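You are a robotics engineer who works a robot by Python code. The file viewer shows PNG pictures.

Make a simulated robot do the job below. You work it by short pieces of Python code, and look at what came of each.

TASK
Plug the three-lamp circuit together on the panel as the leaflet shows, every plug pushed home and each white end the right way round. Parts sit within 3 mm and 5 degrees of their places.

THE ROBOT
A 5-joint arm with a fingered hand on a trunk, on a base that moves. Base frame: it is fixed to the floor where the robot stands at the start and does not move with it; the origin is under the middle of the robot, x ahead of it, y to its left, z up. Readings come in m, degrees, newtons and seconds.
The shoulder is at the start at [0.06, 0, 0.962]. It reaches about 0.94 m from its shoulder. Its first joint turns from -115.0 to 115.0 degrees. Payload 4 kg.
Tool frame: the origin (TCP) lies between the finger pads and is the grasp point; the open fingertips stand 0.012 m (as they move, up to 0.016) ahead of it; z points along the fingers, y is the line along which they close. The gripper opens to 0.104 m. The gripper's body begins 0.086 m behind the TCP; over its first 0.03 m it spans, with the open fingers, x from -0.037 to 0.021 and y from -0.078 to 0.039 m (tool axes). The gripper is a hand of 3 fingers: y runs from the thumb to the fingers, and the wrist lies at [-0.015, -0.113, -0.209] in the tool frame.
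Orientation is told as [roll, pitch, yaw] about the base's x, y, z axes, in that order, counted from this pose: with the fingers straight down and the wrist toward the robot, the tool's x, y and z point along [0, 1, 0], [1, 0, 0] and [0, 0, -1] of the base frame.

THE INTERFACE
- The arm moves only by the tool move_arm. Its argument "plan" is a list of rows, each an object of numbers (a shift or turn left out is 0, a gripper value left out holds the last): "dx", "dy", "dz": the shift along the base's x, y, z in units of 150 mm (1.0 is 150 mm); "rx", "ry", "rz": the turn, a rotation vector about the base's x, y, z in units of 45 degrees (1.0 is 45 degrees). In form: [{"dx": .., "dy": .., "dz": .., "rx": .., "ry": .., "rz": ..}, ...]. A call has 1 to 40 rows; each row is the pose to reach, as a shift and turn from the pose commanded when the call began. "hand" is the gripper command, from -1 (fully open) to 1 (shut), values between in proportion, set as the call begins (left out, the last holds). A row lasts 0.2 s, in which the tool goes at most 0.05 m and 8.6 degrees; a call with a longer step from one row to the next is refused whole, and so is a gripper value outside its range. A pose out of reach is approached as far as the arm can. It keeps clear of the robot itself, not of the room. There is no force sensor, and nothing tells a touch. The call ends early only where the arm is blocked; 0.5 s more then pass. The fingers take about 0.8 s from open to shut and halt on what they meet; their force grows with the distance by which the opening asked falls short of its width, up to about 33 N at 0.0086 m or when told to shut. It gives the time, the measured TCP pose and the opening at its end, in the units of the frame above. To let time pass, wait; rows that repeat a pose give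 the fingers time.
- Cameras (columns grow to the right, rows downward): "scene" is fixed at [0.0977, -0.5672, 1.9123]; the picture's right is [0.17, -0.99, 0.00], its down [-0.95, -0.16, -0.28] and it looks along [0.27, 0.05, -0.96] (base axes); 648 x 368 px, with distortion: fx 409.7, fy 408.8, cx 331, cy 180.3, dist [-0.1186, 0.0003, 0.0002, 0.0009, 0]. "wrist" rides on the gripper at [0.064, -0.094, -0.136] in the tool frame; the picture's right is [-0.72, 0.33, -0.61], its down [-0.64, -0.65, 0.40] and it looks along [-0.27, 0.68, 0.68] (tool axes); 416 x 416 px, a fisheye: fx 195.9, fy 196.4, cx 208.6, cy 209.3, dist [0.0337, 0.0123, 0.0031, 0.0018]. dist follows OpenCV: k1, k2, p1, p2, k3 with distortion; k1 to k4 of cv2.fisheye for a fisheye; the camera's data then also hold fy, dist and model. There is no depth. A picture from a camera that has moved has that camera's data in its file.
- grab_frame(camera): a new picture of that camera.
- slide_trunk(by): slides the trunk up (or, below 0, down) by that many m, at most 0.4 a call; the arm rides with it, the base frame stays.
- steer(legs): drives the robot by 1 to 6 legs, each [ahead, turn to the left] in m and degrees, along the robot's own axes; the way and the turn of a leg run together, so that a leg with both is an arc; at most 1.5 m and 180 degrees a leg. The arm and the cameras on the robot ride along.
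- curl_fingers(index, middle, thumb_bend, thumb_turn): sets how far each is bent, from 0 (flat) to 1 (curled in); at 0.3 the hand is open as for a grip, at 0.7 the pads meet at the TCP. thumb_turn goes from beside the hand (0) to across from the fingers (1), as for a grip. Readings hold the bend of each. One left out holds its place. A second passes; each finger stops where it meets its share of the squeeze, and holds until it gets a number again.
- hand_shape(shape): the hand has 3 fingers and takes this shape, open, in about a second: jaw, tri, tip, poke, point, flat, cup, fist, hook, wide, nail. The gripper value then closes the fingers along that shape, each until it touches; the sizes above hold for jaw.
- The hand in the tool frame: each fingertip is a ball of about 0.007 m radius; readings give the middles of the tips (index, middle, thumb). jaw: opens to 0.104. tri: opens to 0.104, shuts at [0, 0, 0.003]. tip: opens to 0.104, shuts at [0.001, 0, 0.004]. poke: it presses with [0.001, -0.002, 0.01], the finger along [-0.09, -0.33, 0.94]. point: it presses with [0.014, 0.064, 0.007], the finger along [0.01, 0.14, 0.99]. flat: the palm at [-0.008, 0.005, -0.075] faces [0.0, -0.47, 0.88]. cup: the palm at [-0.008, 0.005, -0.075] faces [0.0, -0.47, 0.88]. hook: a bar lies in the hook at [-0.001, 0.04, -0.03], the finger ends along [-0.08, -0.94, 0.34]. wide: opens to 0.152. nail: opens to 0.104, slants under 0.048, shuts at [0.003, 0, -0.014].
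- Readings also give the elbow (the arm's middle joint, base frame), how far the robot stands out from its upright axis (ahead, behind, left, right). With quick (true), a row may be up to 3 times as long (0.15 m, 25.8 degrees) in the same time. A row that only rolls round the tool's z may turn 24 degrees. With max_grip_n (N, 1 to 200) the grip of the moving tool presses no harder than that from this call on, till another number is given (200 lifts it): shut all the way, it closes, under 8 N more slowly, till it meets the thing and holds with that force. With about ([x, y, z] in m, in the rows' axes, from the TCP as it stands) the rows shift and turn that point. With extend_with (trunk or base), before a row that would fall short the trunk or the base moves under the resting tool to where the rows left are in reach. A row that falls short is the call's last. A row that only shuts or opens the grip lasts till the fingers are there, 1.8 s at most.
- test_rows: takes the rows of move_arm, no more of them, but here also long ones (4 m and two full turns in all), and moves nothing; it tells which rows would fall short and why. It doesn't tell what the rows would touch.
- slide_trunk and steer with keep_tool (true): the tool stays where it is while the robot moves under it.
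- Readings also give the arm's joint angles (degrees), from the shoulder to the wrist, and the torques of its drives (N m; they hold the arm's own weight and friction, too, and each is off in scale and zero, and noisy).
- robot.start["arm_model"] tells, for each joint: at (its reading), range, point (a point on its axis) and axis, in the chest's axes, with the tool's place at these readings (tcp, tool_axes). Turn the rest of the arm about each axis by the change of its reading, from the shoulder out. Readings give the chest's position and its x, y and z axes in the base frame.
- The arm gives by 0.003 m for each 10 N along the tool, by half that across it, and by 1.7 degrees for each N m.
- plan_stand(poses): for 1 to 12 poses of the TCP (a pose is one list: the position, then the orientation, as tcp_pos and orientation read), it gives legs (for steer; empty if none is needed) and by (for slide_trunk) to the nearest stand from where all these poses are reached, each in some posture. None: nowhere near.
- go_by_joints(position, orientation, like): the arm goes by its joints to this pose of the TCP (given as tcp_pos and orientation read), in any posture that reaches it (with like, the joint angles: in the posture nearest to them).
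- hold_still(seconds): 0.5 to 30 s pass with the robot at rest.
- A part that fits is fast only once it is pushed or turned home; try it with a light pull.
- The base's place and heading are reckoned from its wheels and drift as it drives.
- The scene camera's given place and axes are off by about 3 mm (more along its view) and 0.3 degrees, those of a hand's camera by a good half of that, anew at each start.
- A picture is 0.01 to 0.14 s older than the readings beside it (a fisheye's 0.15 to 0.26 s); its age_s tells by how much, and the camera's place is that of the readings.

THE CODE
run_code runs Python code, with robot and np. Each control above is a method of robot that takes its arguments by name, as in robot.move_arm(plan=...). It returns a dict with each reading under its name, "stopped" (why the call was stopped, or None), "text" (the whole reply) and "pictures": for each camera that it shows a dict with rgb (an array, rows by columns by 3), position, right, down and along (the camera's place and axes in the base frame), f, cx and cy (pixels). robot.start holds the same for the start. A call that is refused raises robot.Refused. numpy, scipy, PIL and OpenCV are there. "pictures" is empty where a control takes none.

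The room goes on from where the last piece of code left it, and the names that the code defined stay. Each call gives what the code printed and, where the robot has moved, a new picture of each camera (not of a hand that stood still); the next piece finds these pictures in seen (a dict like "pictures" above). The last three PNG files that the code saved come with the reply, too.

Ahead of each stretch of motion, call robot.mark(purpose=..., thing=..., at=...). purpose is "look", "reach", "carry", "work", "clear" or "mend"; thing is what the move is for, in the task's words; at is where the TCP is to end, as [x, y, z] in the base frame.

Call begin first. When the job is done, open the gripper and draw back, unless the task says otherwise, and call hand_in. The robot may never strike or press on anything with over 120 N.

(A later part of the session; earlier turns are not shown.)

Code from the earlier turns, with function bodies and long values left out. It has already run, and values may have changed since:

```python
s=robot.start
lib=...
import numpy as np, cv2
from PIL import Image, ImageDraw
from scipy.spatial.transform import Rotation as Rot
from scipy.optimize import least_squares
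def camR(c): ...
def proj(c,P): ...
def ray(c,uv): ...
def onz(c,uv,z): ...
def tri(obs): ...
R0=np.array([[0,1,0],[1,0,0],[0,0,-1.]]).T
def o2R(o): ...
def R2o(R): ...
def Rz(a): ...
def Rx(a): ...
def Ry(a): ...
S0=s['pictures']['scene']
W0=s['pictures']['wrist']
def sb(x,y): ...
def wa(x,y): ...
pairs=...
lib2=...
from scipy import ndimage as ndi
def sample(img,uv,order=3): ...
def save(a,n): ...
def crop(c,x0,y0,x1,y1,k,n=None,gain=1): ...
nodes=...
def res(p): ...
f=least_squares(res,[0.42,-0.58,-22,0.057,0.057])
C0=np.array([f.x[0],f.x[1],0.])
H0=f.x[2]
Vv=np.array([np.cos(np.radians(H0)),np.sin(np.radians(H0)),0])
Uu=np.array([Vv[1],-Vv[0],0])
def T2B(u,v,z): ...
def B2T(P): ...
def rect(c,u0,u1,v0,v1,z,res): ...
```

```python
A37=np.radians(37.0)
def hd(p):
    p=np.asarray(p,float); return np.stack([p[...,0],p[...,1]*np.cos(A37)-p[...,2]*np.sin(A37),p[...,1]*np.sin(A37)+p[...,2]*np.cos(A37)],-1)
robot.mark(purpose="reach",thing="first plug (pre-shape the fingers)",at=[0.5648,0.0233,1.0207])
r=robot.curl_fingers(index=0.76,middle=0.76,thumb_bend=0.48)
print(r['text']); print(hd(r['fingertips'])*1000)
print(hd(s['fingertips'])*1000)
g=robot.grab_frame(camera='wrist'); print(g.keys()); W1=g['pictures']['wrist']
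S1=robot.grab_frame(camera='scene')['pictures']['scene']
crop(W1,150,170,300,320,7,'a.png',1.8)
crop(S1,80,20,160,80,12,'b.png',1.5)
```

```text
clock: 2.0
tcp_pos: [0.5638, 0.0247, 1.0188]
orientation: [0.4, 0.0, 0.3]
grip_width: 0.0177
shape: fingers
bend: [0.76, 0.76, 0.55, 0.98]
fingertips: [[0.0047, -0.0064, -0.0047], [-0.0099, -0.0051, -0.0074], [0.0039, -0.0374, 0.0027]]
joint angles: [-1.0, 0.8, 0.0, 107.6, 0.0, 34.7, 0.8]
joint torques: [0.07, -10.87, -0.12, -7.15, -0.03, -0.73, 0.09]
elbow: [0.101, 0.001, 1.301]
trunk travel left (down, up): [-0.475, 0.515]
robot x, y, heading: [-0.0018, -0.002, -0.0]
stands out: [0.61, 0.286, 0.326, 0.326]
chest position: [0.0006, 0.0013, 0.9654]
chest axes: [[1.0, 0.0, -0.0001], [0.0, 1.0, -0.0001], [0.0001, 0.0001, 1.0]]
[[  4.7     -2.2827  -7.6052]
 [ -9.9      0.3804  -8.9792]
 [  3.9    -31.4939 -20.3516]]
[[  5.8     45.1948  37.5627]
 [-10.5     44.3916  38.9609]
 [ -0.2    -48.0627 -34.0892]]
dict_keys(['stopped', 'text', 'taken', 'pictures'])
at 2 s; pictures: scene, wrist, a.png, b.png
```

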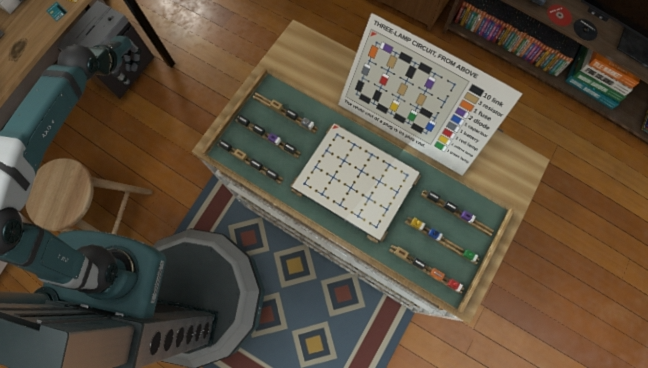

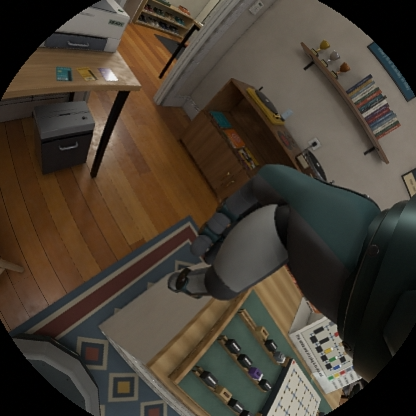

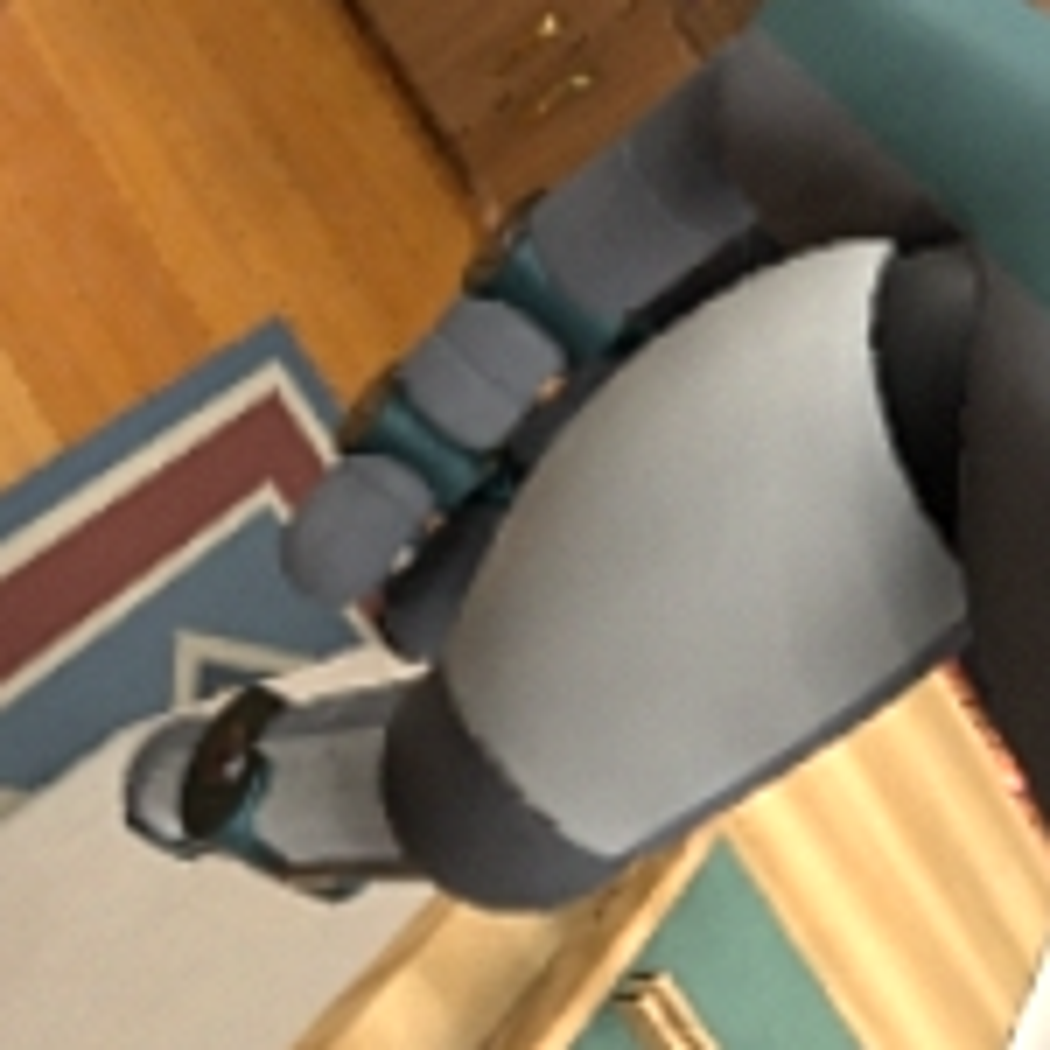

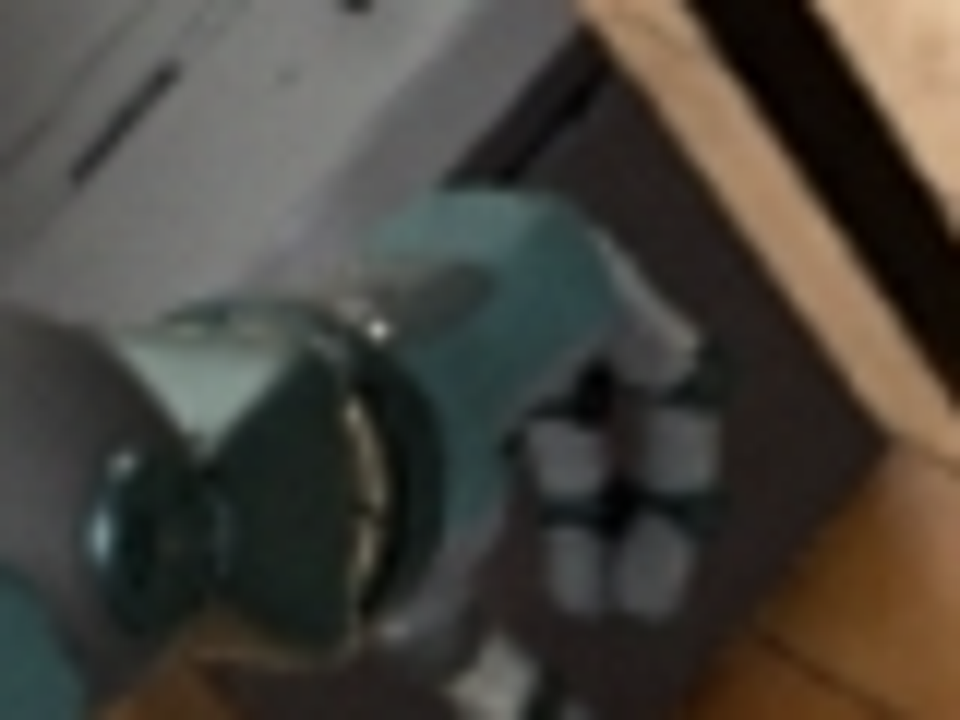

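```python
def camInTool(c,r):
    R=o2R(r['orientation']); p=np.array(r['tcp_pos'])
    d=dict(c); d['position']=R.T@(np.array(c['position'])-p)
    for k in('right','down','along'): d[k]=R.T@np.array(c[k])
    return d
Wt=camInTool(W1,r); St=camInTool(S1,r)
print({k:Wt[k] for k in('position','right','down','along')}); print(camInTool(W0,s)['position'])
def wb(x,y): return (150+(x+.5)/7-.5,170+(y+.5)/7-.5)
def sb2(x,y): return (80+(x+.5)/12-.5,20+(y+.5)/12-.5)
print('tips in wrist crop',(proj(Wt,r['fingertips'])-[150,170]+.5)*7)
print('tips in scene crop',(proj(St,r['fingertips'])-[80,20]+.5)*12)
def onx(c,uv,x):
    d=ray(c,uv); p=c['position']; return p+d*(x-p[0])/d[0]
for n,xy,xs in [('DIP',(420,445),(0.006,0.008,0.010)),('DIPdisc',(370,412),(0.014,0.017,0.02)),('PIP',(555,292),(0.008,0.011,0.014)),('PIPdisc',(503,238),(0.018,0.021,0.024)),('thumb IP disc',(230,760),(0.01,0.013,0.016,0.02))]:
    print(n,[hd(onx(Wt,wb(*xy),x))*1000 for x in xs])
for n,a,b in [('DIP',(420,445),(672,512)),('PIP',(555,292),(680,392)),('tip',(335,550),(650,580))]:
    P,e=tri([(Wt,wb(*a)),(St,sb2(*b))]); print(n,hd(P)*1000,e)
```

```text
{'position': array([ 0.0635, -0.0935, -0.1356]), 'right': array([-0.7208,  0.3281, -0.6105]), 'down': array([-0.6401, -0.6529,  0.4048]), 'along': array([-0.2658,  0.6827,  0.6807])}
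[ 0.0642 -0.0951 -0.1348]
tips in wrist crop [[340.1634 557.8701]
 [443.3507 611.5663]
 [210.7558 786.8805]]
tips in scene crop [[620.802  603.4722]
 [679.0101 599.0044]
 [594.1525 747.6083]]
DIP [array([ 6.    , 14.4523, -8.116 ]), array([  8.    ,  14.1909, -13.5524]), array([ 10.    ,  13.9294, -18.9888])]
DIPdisc [array([14.    , 13.567 , -9.4118]), array([ 17.    ,  13.1651, -18.8048]), array([ 20.    ,  12.7632, -28.1979])]
PIP [array([  8.    ,  37.8324, -16.7279]), array([ 11.    ,  36.1632, -24.711 ]), array([ 14.    ,  34.4939, -32.6941])]
PIPdisc [array([ 18.    ,  37.7462, -19.5118]), array([ 21.    ,  35.7161, -29.0645]), array([ 24.    ,  33.686 , -38.6172])]
thumb IP disc [array([ 10.    , -24.1838, -34.6169]), array([ 13.    , -22.4403, -41.8958]), array([ 16.    , -20.6968, -49.1747]), array([ 20.    , -18.3722, -58.8799])]
DIP [ 0.6008 15.6753  6.8579] [array([ 0.26, -0.49]), array([0.03, 0.2 ])]
PIP [-1.0497 42.3365  6.9766] [array([-0.19,  0.46]), array([-0.06, -0.18])]
tip [ 2.7662 -0.2822  1.4147] [array([ 1.26, -2.06]), array([0.05, 0.85])]
at 2 s; pictures: none, as the robot has not moved
```

```python
for n,a,b in [('tip',(340,556),(583,585)),('DIP',(420,445),(575,510)),('PIP',(555,292),(563,402))]:
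    P,e=tri([(Wt,wb(*a)),(St,sb2(b[0]+36,b[1]+18))]); print(n,hd(P)*1000,e)
for n,b,xs in [('mtip',(652,582),(-0.0099,)),('mDIP',(672,510),(-0.011,-0.013)),('mPIP',(680,392),(-0.014,-0.017)),('mMCP',(590,270),(-0.018,-0.022))]:
    print(n,[hd(onx(St,sb2(b[0]+28,b[1]+18),x))*1000 for x in xs])
```

```text
tip [ 4.8621 -2.1944 -7.862 ] [array([-0.05,  0.08]), array([-0.  , -0.03])]
DIP [ 6.1403 14.0234 -8.7361] [array([-0.22,  0.43]), array([-0.03, -0.16])]
PIP [  6.3895  37.6146 -13.2358] [array([-0.45,  1.1 ]), array([-0.13, -0.38])]
mtip [array([-9.9   , -0.0004, -8.3766])]
mDIP [array([-11.    ,  14.7792,  -1.9315]), array([-13.    ,  15.3059,  -5.4173])]
mPIP [array([-14.    ,  40.1015,  -3.7869]), array([-17.    ,  40.7622,  -9.0333])]
mMCP [array([-18.    ,  67.8487, -46.0664]), array([-22.    ,  68.5395, -52.812 ])]
at 2 s; pictures: none, as the robot has not moved
```

```python
HL=[]
def probe(show=True,**kw):
    r=robot.curl_fingers(**kw)
    W=robot.grab_frame(camera='wrist')['pictures']['wrist']; S=robot.grab_frame(camera='scene')['pictures']['scene']
    HL.append((kw,r,W,S)); print(kw,r['bend'],r['grip_width'],r['stopped']); print(hd(r['fingertips'])*1000)
    return r,W,S
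HL.append((dict(index=0.76,middle=0.76,thumb_bend=0.48),r,W1,S1))
r,W2,S2=probe(index=0.74,middle=0.74,thumb_bend=0.72,thumb_turn=0.55)
Wt=camInTool(W2,r); print((proj(Wt,r['fingertips'])-[110,130]+.5)*5)
crop(W2,110,130,330,330,5,'a.png',1.6)
crop(S2,80,20,160,80,12,'b.png',1.5)
```

```text
{'index': 0.74, 'middle': 0.74, 'thumb_bend': 0.72, 'thumb_turn': 0.55} [0.74, 0.74, 0.72, 0.74] 0.0198 None
[[ 4.9    -0.5708 -4.0613]
 [-9.5     1.288  -3.5371]
 [39.5    -2.483  -7.5057]]
[[443.2593 584.2732]
 [508.6557 622.1629]
 [282.7513 471.0932]]
at 3 s; pictures: scene, wrist, a.png, b.png
```

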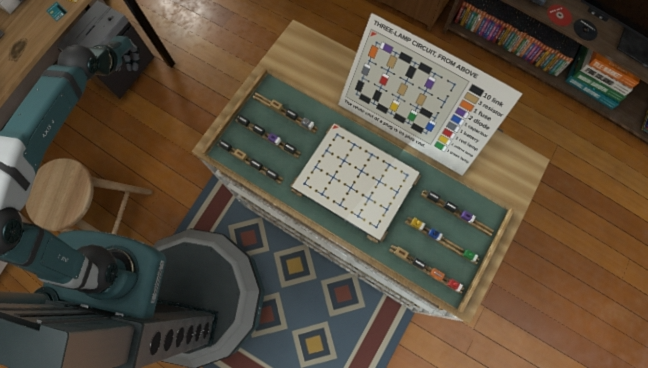

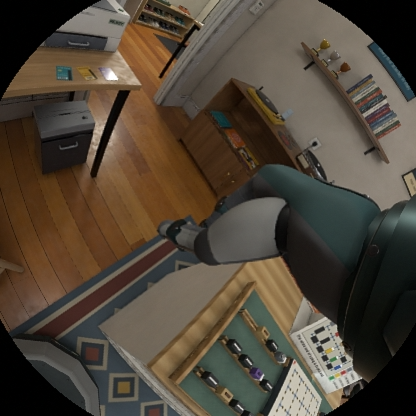

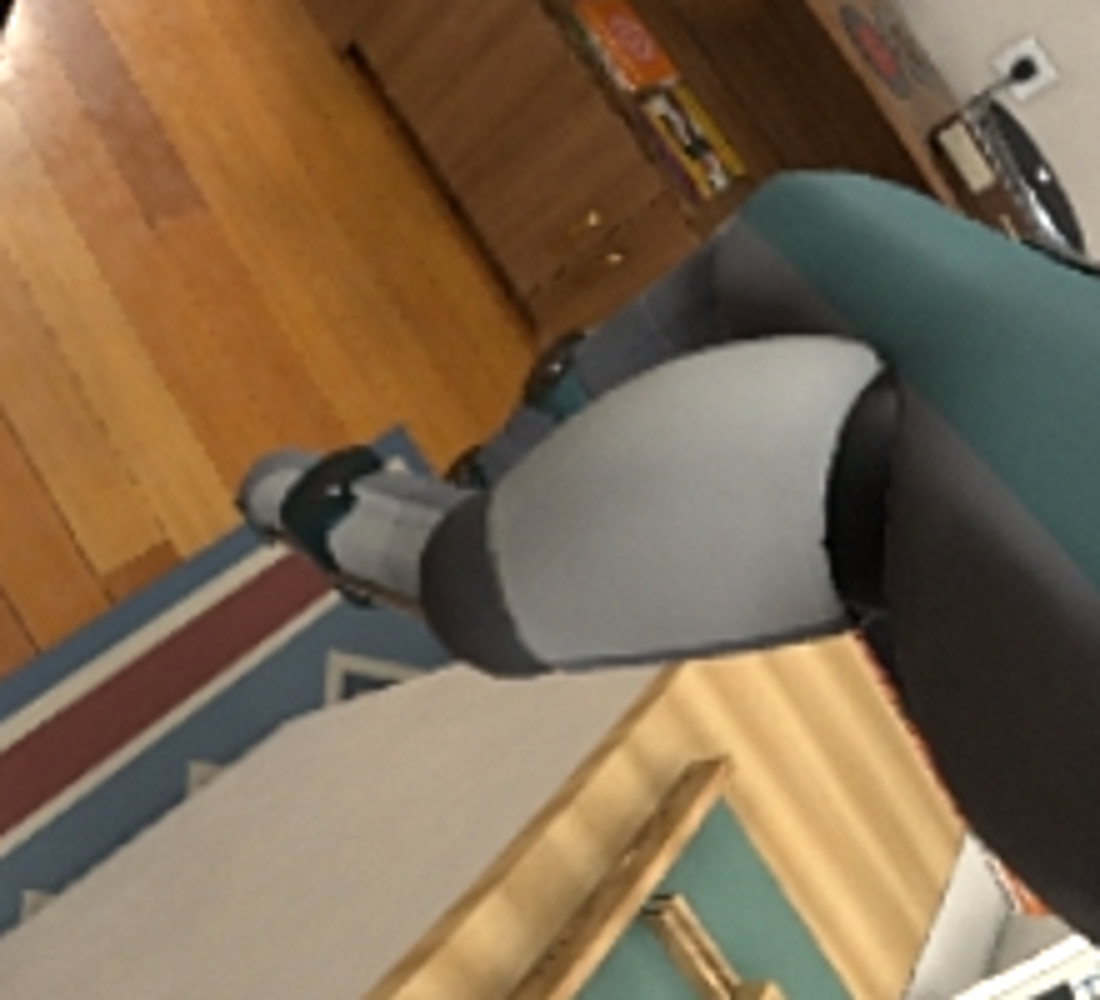

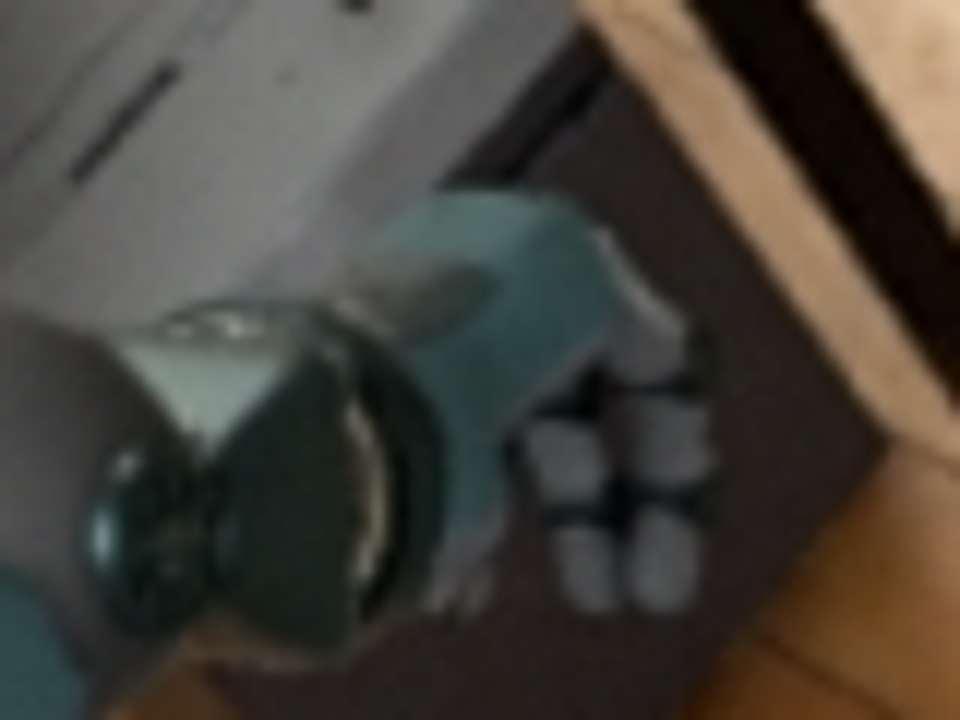

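```python
def onsphere(c,uv,cen,L):
    d=ray(c,uv); p=c['position']-np.array(cen); b=d@p; disc=b*b-(p@p-L*L)
    return c['position']+d*(-b-np.sqrt(max(disc,0)))
W0t=camInTool(W0,s)
for n,c,uv,tip in [('open',Wt,(130+290/5,130+862/5),s['fingertips'][2]),('.48',Wt,wb(272,822),HL[0][1]['fingertips'][2]),('key',Wt,(110+343/5,130+542/5),HL[1][1]['fingertips'][2])]:
    for L in (0.02,0.025):
        P=onsphere(c,uv,tip,L); print(n,L,hd(P)*1000,hd(np.array(tip)-P)/L)
# perspective zoom on the plugs in the start wrist picture
def pview(c,target,up,size,fov_m,n=None,gain=1.3):
    z=np.array(target)-c['position']; D=np.linalg.norm(z); z/=D
    x=np.cross(z,up); x/=np.linalg.norm(x); y=np.cross(z,x)
    a=np.linspace(-fov_m/2,fov_m/2,size); xx,yy=np.meshgrid(a,a)
    P=np.array(target)+xx[...,None]*x+yy[...,None]*y
    I=sample(c['rgb'],proj(c,P))*gain
    if n: save(I,n)
    return I
avg=dict(W2); avg['rgb']=(W1['rgb'].astype(float)+W2['rgb'])/2
pview(avg,T2B(-0.31,-0.07,0.82),[0,0,1],1100,0.2,'a.png',1.6);
```

```text
open 0.02 [  0.6398 -33.2136 -47.4607] [-0.042  -0.7425  0.6686]
open 0.025 [  3.332  -31.4986 -52.4782] [-0.1413 -0.6626  0.7356]
.48 0.02 [  4.1336 -25.9472 -39.5656] [-0.0117 -0.2773  0.9607]
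.48 0.025 [  6.3743 -24.7102 -44.2861] [-0.099  -0.2713  0.9574]
key 0.02 [ 27.8304  -4.1081 -23.6667] [0.5835 0.0813 0.8081]
key 0.025 [ 29.5347  -3.5865 -30.4071] [0.3986 0.0441 0.9161]
at 3 s; pictures: a.png
```

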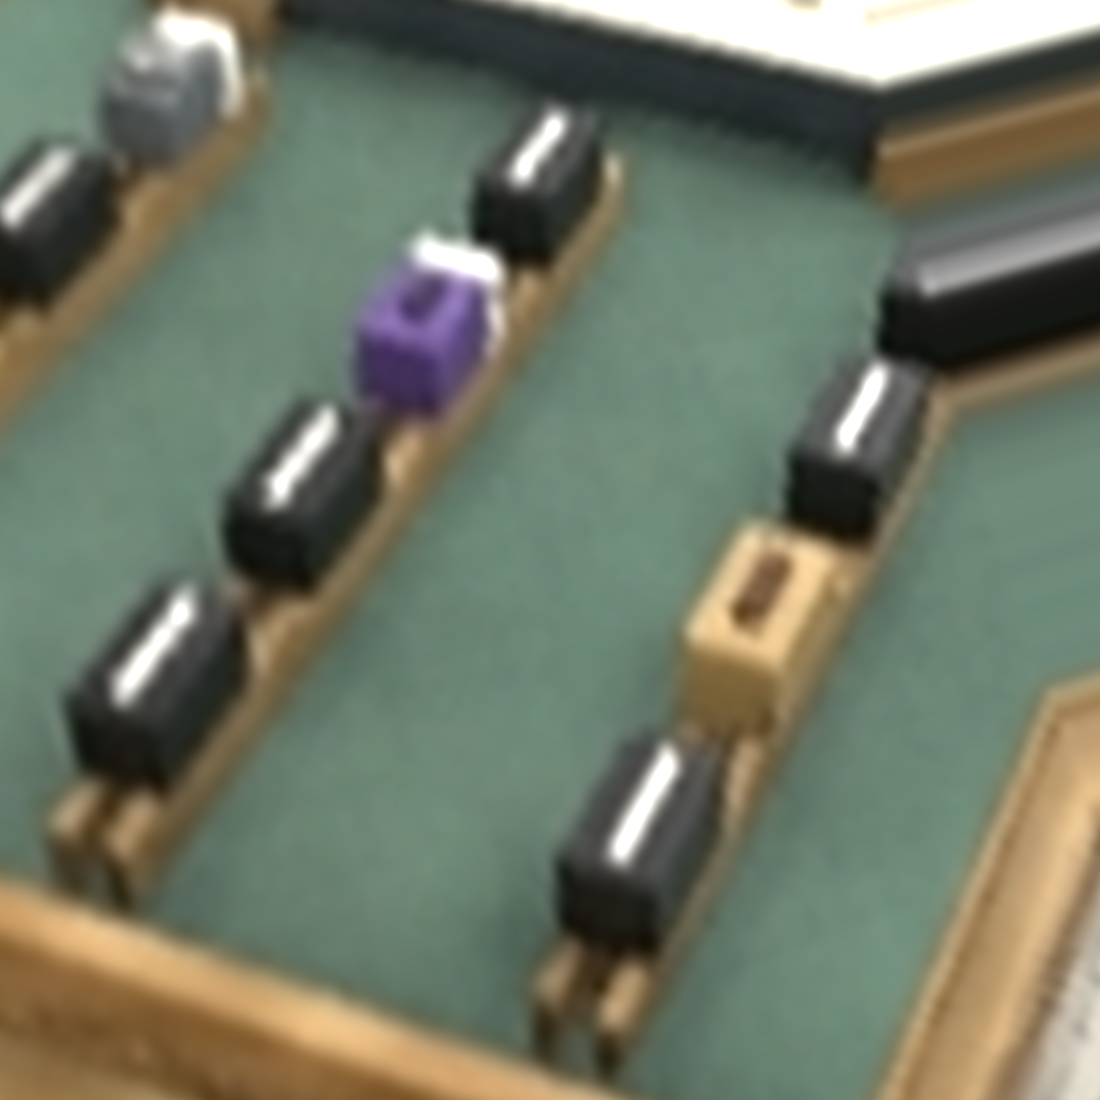

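```python
tgt=T2B(0.0,-0.53,0.)
x0,y0,h0=s['robot x, y, heading']
d=tgt[:2]-[x0,y0]; ang=np.degrees(np.arctan2(d[1],d[0])); L=np.linalg.norm(d)
legs=[[0,float(ang-h0)],[float(L),0],[0,float(H0-ang)]]; print(tgt,legs)
robot.mark(purpose="reach",thing="first link (take the stand before the panel)",at=[float(v) for v in T2B(-0.02,0.035,1.12)])
r=robot.hand_shape(shape='nail'); print(r['bend'],hd(r['fingertips'])*1000)
r=robot.steer(legs=legs); print(r['text'])
```

```text
[-0.0674 -0.3817  0.    ] [[0, -99.79926771479454], [0.3853462906244059, 0], [0, 77.49242210646281]]
[0.31, 0.92, 0.35, 0.95] [[  1.1     42.998   36.1577]
 [ -8.9     23.246  -37.8273]
 [  3.7    -47.8034 -33.7686]]
clock: 14.0
tcp_pos: [0.4858, -0.5501, 1.0185]
orientation: [0.5, 0.1, -19.5]
grip_width: 0.098
shape: nail
bend: [0.31, 0.93, 0.34, 0.97]
fingertips: [[-0.0003, 0.0583, 0.0031], [-0.0092, -0.0047, -0.0468], [0.0004, -0.059, 0.0021]]
joint angles: [-1.0, 0.8, 0.0, 107.6, 0.0, 34.6, 0.8]
joint torques: [0.07, -10.73, -0.29, -7.31, -0.03, -0.7, 0.11]
elbow: [0.0445, -0.4154, 1.3042]
trunk travel left (down, up): [-0.475, 0.515]
robot x, y, heading: [-0.0527, -0.3818, -19.6]
stands out: [0.631, 0.286, 0.326, 0.326]
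chest position: [-0.0524, -0.3835, 0.9653]
chest axes: [[0.9406, -0.3394, 0.0], [0.3394, 0.9406, -0.0001], [0.0, 0.0001, 1.0]]
at 14 s; pictures: scene, wrist
```

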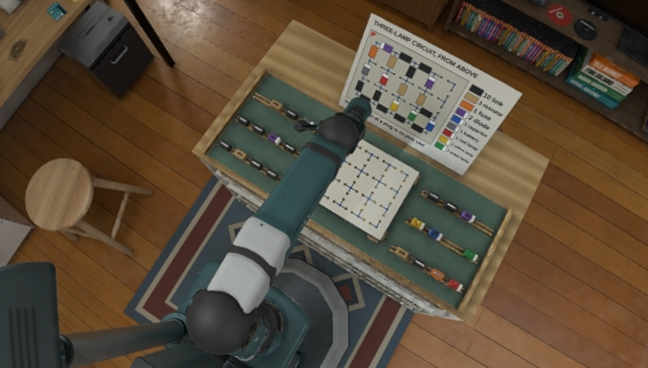

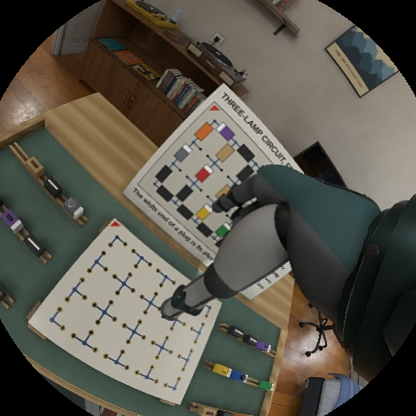

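```python
W3=seen['wrist']; r3=r
lib3=r'''
PIT=0.057
SOCK=[]
for r_ in range(4):
    for c_ in range(5):
        n=np.array([(c_-2)*PIT,(1.5-r_)*PIT,0.])
        if c_<4: SOCK.append(n+[PIT/3,0,0])
        if c_>0: SOCK.append(n-[PIT/3,0,0])
        if r_<3: SOCK.append(n-[0,PIT/3,0])
        if r_>0: SOCK.append(n+[0,PIT/3,0])
SOCK=np.array(SOCK)
NODE=np.array([[(c_-2)*PIT,(1.5-r_)*PIT,0.] for r_ in range(4) for c_ in range(5)])
def xcam(c,R,t):
    """camera c (in frame A) expressed in frame B, where pA = R pB + t"""
    d=dict(c); d['position']=R.T@(np.array(c['position'])-t)
    M=camR(c)@R; d['right'],d['down'],d['along']=M
    return d
def movecam(c,p):
    d=dict(c); d['position']=np.array(c['position'])+p[:3]
    M=camR(c)@Rot.from_rotvec(p[3:6]).as_matrix().T; d['right'],d['down'],d['along']=M
    return d
def top(c,u0,u1,v0,v1,z,res):
    uu,vv=np.meshgrid(np.arange(u0,u1,res),np.arange(v1,v0,-res))
    return sample(c['rgb'],proj(c,np.stack([uu,vv,uu*0+z],-1)))
'''
open('lib3.py','w').write(lib3); exec(lib3)
RT=np.array([Uu,Vv,[0,0,1.]]).T; tT=np.array([C0[0],C0[1],0.826])
c3=xcam(W3,RT,tT); print(c3['position'])
I=top(c3,-0.16,0.16,-0.13,0.13,0,0.00025)
J=Image.fromarray(np.clip(I*1.2,0,255).astype(np.uint8)); D=ImageDraw.Draw(J)
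for p in SOCK:
    x=(p[0]+0.16)/0.00025;y=(0.13-p[1])/0.00025; D.ellipse([x-2,y-2,x+2,y+2],fill='red')
J.save('a.png')
pview(c3,np.array([-0.25,0.02,0.0]),[0,0,1],1100,0.2,'b.png',1.5)
crop(W3,130,80,300,250,6,'c.png',1.3);
```

```text
[-0.1123 -0.0501  0.3294]
at 14 s; pictures: a.png, b.png, c.png
```

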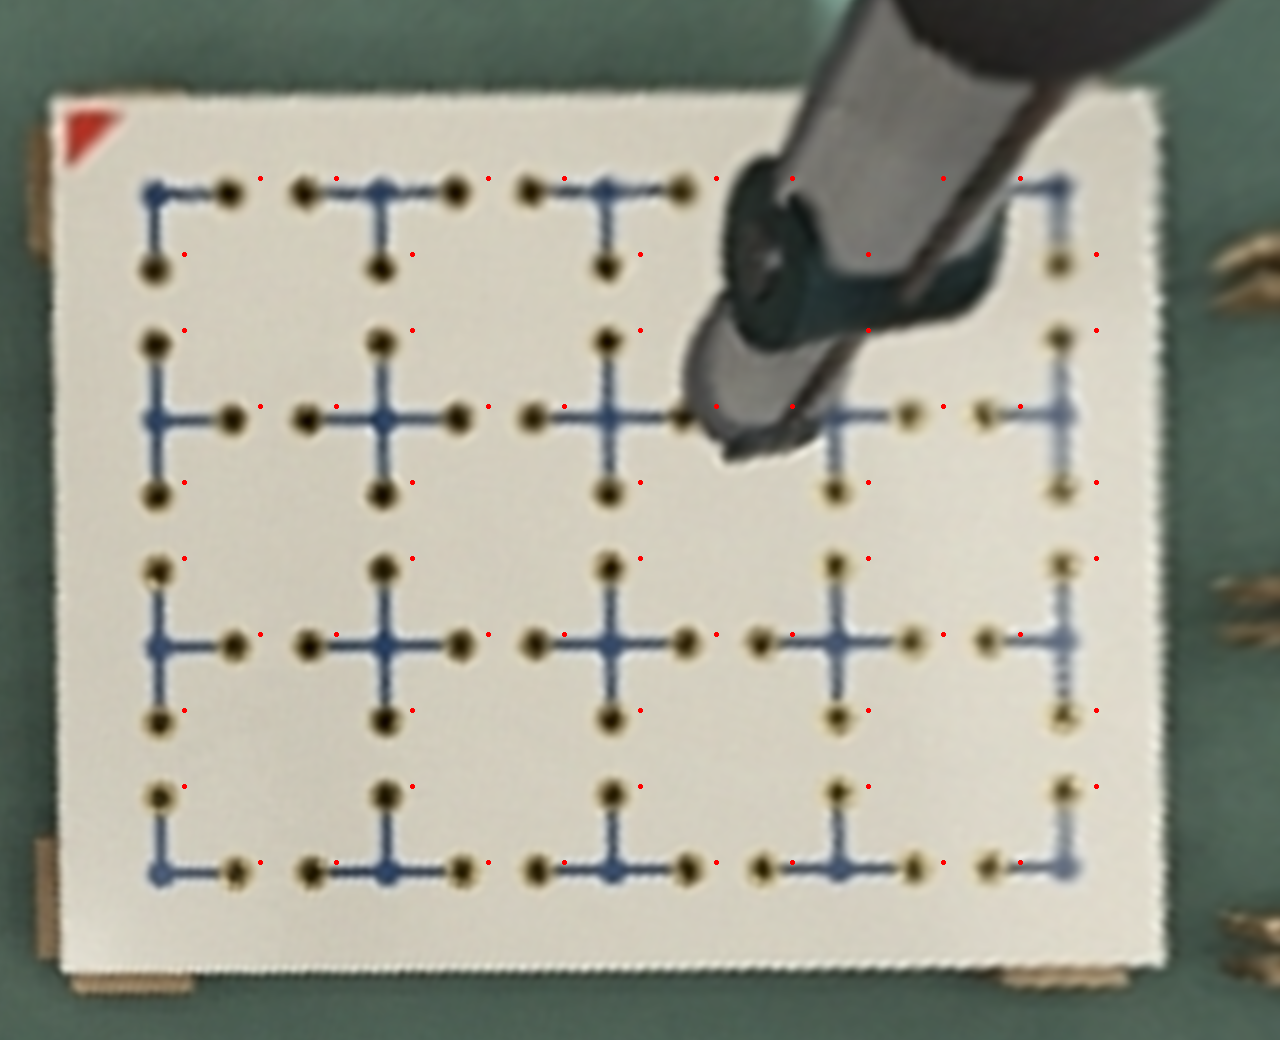

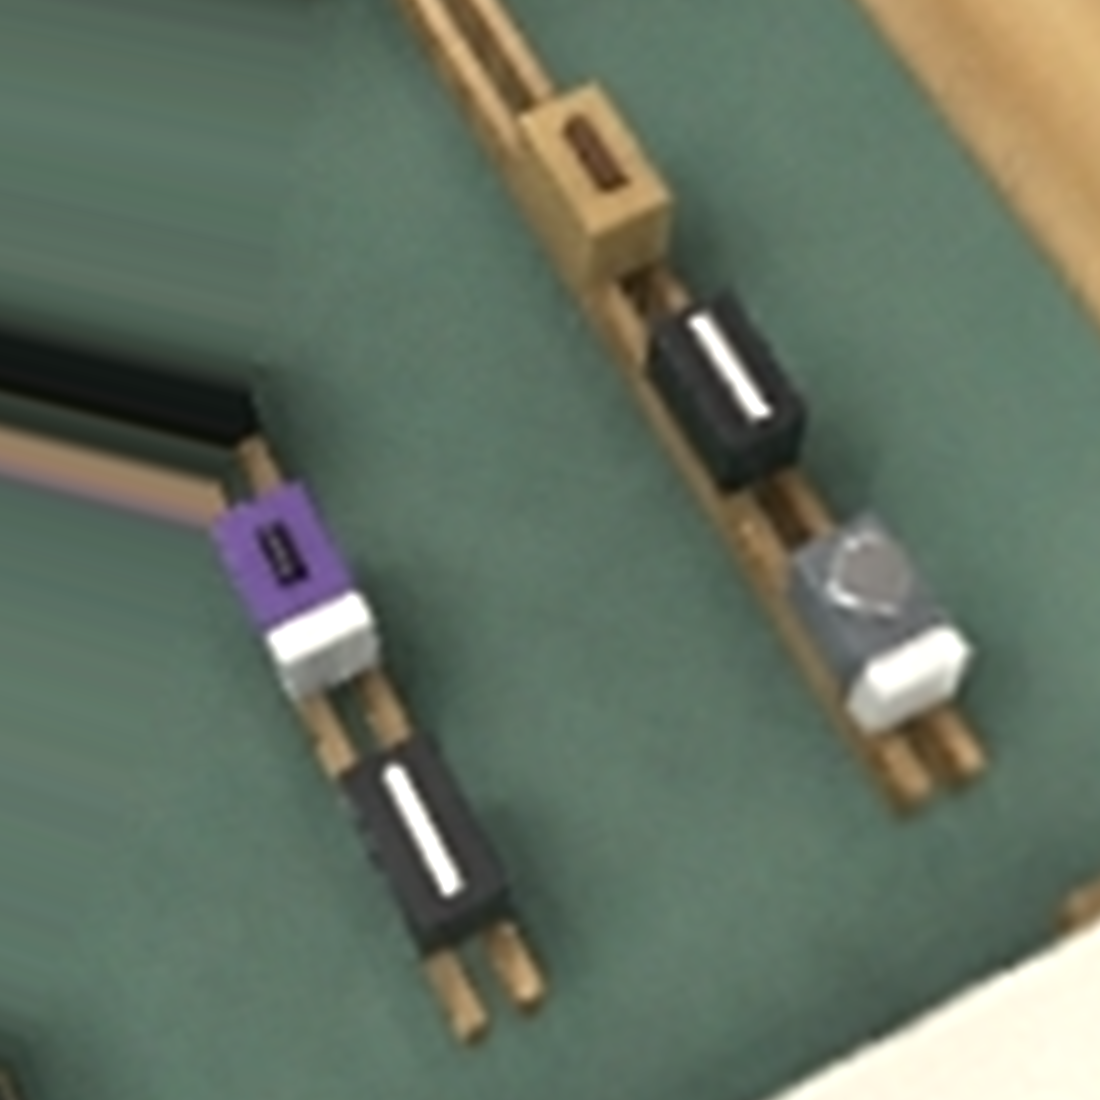

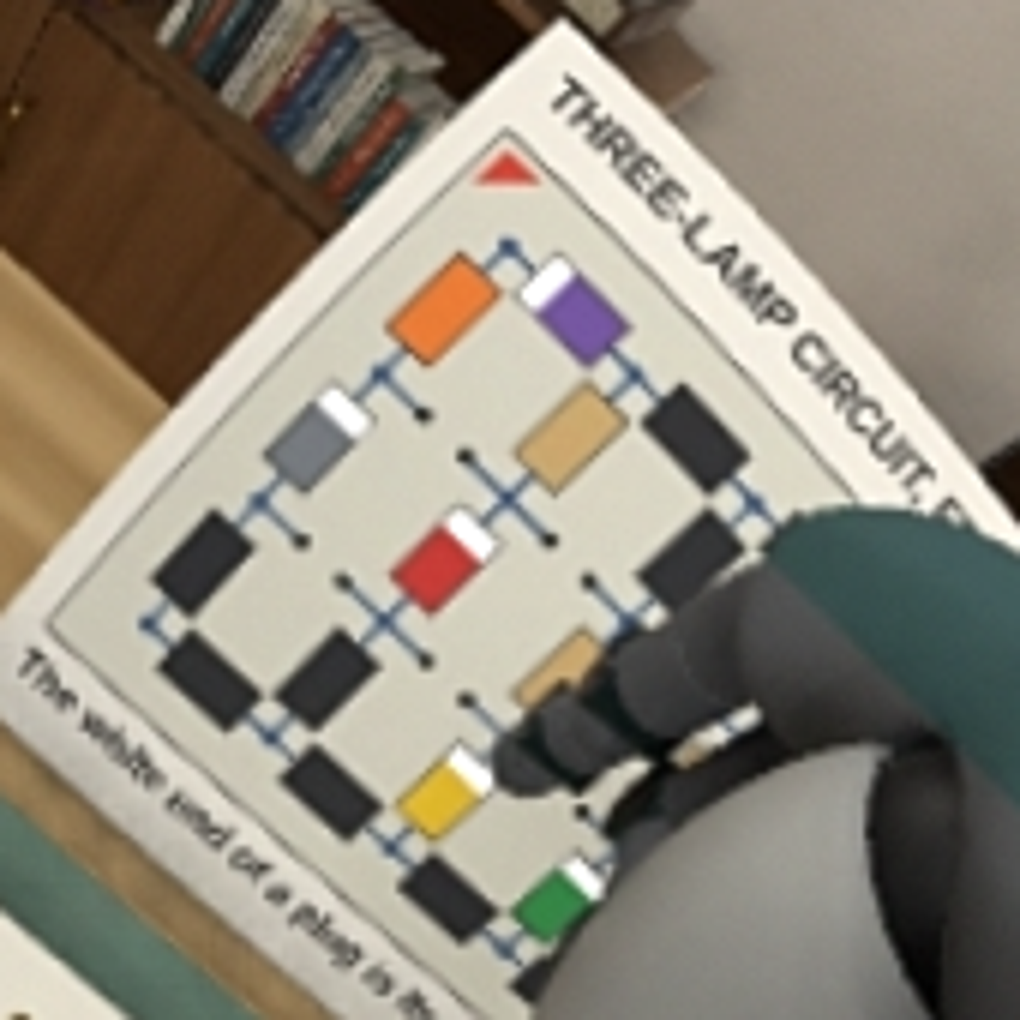

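```python
lib4=r'''
from scipy.special import erf
RES=0.0002
_u=np.arange(-0.15,0.15,RES); _v=np.arange(-0.12,0.12,RES)
def _layers():
    uu,vv=np.meshgrid(_u,_v); ring=np.zeros_like(uu); hole=ring.copy(); line=ring.copy()
    for p in SOCK:
        d=np.hypot(uu-p[0],vv-p[1]); ring=np.maximum(ring,np.clip((0.0040-d)/RES+.5,0,1)); hole=np.maximum(hole,np.clip((0.0025-d)/RES+.5,0,1))
        n=NODE[np.argmin(np.linalg.norm(NODE-p,axis=1))]; e=(p-n)[:2]; L=np.linalg.norm(e); e/=L
        t=np.clip((uu-n[0])*e[0]+(vv-n[1])*e[1],0,L); d=np.hypot(uu-n[0]-t*e[0],vv-n[1]-t*e[1]); line=np.maximum(line,np.clip((0.0012-d)/RES+.5,0,1))
    for n in NODE: line=np.maximum(line,np.clip((0.003-np.hypot(uu-n[0],vv-n[1]))/RES+.5,0,1))
    return [ring-hole,hole,line*(1-ring)]
LAY=_layers(); _LB={}
def layb(sig):
    k=int(round(sig/0.00015)); k=max(k,2)
    if k not in _LB: _LB[k]=[ndi.gaussian_filter(l,k*0.00015/RES) for l in LAY]
    return _LB[k]
def featfit(c,p,rad=0.0065,search=0.0):
    uv0=proj(c,p)
    H,W=c['rgb'].shape[:2]
    if not(6<uv0[0]<W-7 and 6<uv0[1]<H-7): return None
    if c['model']=='fisheye' and np.hypot(uv0[0]-c['cx'],uv0[1]-c['cy'])>235: return None
    a=np.linspace(0,2*np.pi,12); b=proj(c,p+rad*np.stack([np.cos(a),np.sin(a),0*a],-1))
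    x0,y0=np.maximum(np.floor(b.min(0)).astype(int),0); x1,y1=np.ceil(b.max(0)).astype(int)
    xx,yy=np.meshgrid(np.arange(x0,min(x1,W-1)+1),np.arange(y0,min(y1,H-1)+1)); uv=np.stack([xx.ravel(),yy.ravel()],-1)
    P=onz(c,uv.astype(float),0.); m=np.linalg.norm(P-p,axis=1)<rad
    if m.sum()<14: return None
    P=P[m]; I=c['rgb'][uv[m,1],uv[m,0]].astype(float)
    pxs=np.sqrt(np.pi*rad**2/m.sum()); Ls=layb(0.6*pxs)
    def lin(d):
        co=[(P[:,1]-d[1]-_v[0])/RES,(P[:,0]-d[0]-_u[0])/RES]
        A=np.stack([np.ones(len(P))]+[ndi.map_coordinates(l,co,order=1) for l in Ls],-1)
        k=np.linalg.solve(A.T@A+1e-3*np.eye(4),A.T@I); return (A@k-I).ravel(),k
    f=least_squares(lambda d:lin(d*1e-3)[0],[0,0],diff_step=None,x_scale=1,max_nfev=15,jac=lambda d:np.stack([(lin((d+e)*1e-3)[0]-lin((d-e)*1e-3)[0])/0.2 for e in(np.array([.1,0]),np.array([0,.1]))],-1))
    e,k=lin(f.x*1e-3); q=np.std(e)/(np.std(I-I.mean(0))+1e-6)
    ok=q<0.36 and k[0].min()>70 and k[0].min()>0.72*k[0].max() and np.linalg.norm(f.x)<2.5 and (I.max(0)-I.min(0)).max()>35
    return ok,proj(c,p+np.r_[f.x*1e-3,0]),q
def coarse(c,rng=0.012):
    I=top(c,-0.15,0.15,-0.12,0.12,0,0.001)[::-1].mean(-1)[:240,:300]
    I=ndi.gaussian_filter(I,1)-ndi.gaussian_filter(I,5); I=np.clip(I,-40,40)
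    T=-(LAY[0]*.5+LAY[1]+LAY[2]*.7)[::5,::5]; T=ndi.gaussian_filter(T,1)-ndi.gaussian_filter(T,5)
    n=int(rng*1000); T=T[:I.shape[0],:I.shape[1]]
    M=cv2.matchTemplate(I.astype(np.float32),T[n:-n,n:-n].astype(np.float32),cv2.TM_CCORR)
    j,i=np.unravel_index(M.argmax(),M.shape); return np.array([i-n,j-n,0])*1e-3
def locate(c,do_coarse=True,sp=0.004,sr=0.3,verbose=True,skip=None):
    c0=c
    if do_coarse: c=movecam(c,np.r_[-coarse(c),0,0,0])
    c1=c; p=np.zeros(6); FE=np.r_[SOCK,NODE]
    if skip is not None: FE=FE[~skip(FE)]
    for it in range(3):
        F=[(P,featfit(c,P)) for P in FE]; F=[(P,f[1]) for P,f in F if f is not None and f[0]]
        if len(F)<5: 
            print('locate: few features',len(F)); return None
        P=np.array([f[0] for f in F]); U=np.array([f[1] for f in F])
        f=least_squares(lambda p:np.r_[(proj(movecam(c1,p),P)-U).ravel()/0.12,p[:3]/sp,p[3:]/np.radians(sr)],p,loss='soft_l1',x_scale=1e-3)
        p=f.x; c=movecam(c1,p)
    e=np.linalg.norm(proj(c,P)-U,axis=1); cov=np.linalg.inv(f.jac.T@f.jac)
    c['nf']=len(F); c['feat']=(P,U); c['sd']=np.sqrt(np.diag(cov))
    if verbose: print('locate n',len(F),'med px %.2f'%np.median(e),'dpos mm',np.round((c['position']-c0['position'])*1e3,1),'drot',np.round(np.degrees(p[3:]),2),'sd',np.round(c['sd'][:3]*1e3,2))
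    return c
'''
open('lib4.py','w').write(lib4); exec(lib4)
import time; t=time.time()
c3f=locate(c3,sr=1); print(time.time()-t)
cs=locate(xcam(S0,RT,tT),sr=0.3,sp=0.005)
c0f=locate(xcam(W0,RT,tT),sr=0.5)
```

```text
locate n 73 med px 0.08 dpos mm [5.6 2.5 2.1] drot [ 0.11 -0.15 -0.45] sd [0.38 0.54 0.23]
2.5616350173950195
locate n 82 med px 0.07 dpos mm [-2.5  4.  -5.9] drot [-0.05 -0.13  0.06] sd [2.65 2.47 1.15]
locate: few features 0
at 14 s; pictures: none, as the robot has not moved
```

```python
def frame_from(cB,cT):
    M=camR(cB).T@camR(cT)   # pB = M pT
    yaw=np.degrees(np.arctan2(M[1,0]-M[0,1],M[0,0]+M[1,1])); R=Rz(yaw)
    return R,np.array(cB['position'])-M@cT['position'],np.degrees(Rot.from_matrix(R.T@M).as_rotvec())
RT,tT,tilt=frame_from(W3,c3f); print(np.degrees(np.arctan2(RT[1,1],RT[0,1])),tT,tilt)
def toT(p): return (np.asarray(p)-tT)@RT
def toB(p): return np.asarray(p)@RT.T+tT
SH=np.array(r3['chest position'])+0.06*np.array(r3['chest axes'][0]); print('shoulder in T',toT(SH))
def grid(I,u0,v1,res,step=0.01,n='a.png',gain=1.4):
    J=Image.fromarray(np.clip(I*gain,0,255).astype(np.uint8)); D=ImageDraw.Draw(J)
    for u in np.arange(np.ceil(u0/step)*step,u0+I.shape[1]*res,step):
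        x=(u-u0)/res; D.line([x,0,x,8],fill='yellow'); D.text((x+1,8),'%d'%round(u*1000),fill='yellow')
    for v in np.arange(np.floor(v1/step)*step,v1-I.shape[0]*res,-step):
        y=(v1-v)/res; D.line([0,y,8,y],fill='yellow'); D.text((10,y-4),'%d'%round(v*1000),fill='yellow')
    J.save(n)
grid(top(c3f,-0.40,-0.16,-0.14,0.10,0.008,0.0002),-0.40,0.10,0.0002,n='a.png')
grid(top(c3f,0.16,0.40,-0.14,0.10,0.008,0.0002),0.16,0.10,0.0002,n='b.png')
grid(top(cs,-0.40,0.40,-0.14,0.10,0.008,0.0005),-0.40,0.10,0.0005,0.02,n='c.png')
```

```text
-21.852679245940823 [ 0.4235 -0.5757  0.8235] [-0.1101  0.1514  0.    ]
shoulder in T [-0.0034 -0.4533  0.1418]
at 14 s; pictures: a.png, b.png, c.png
```

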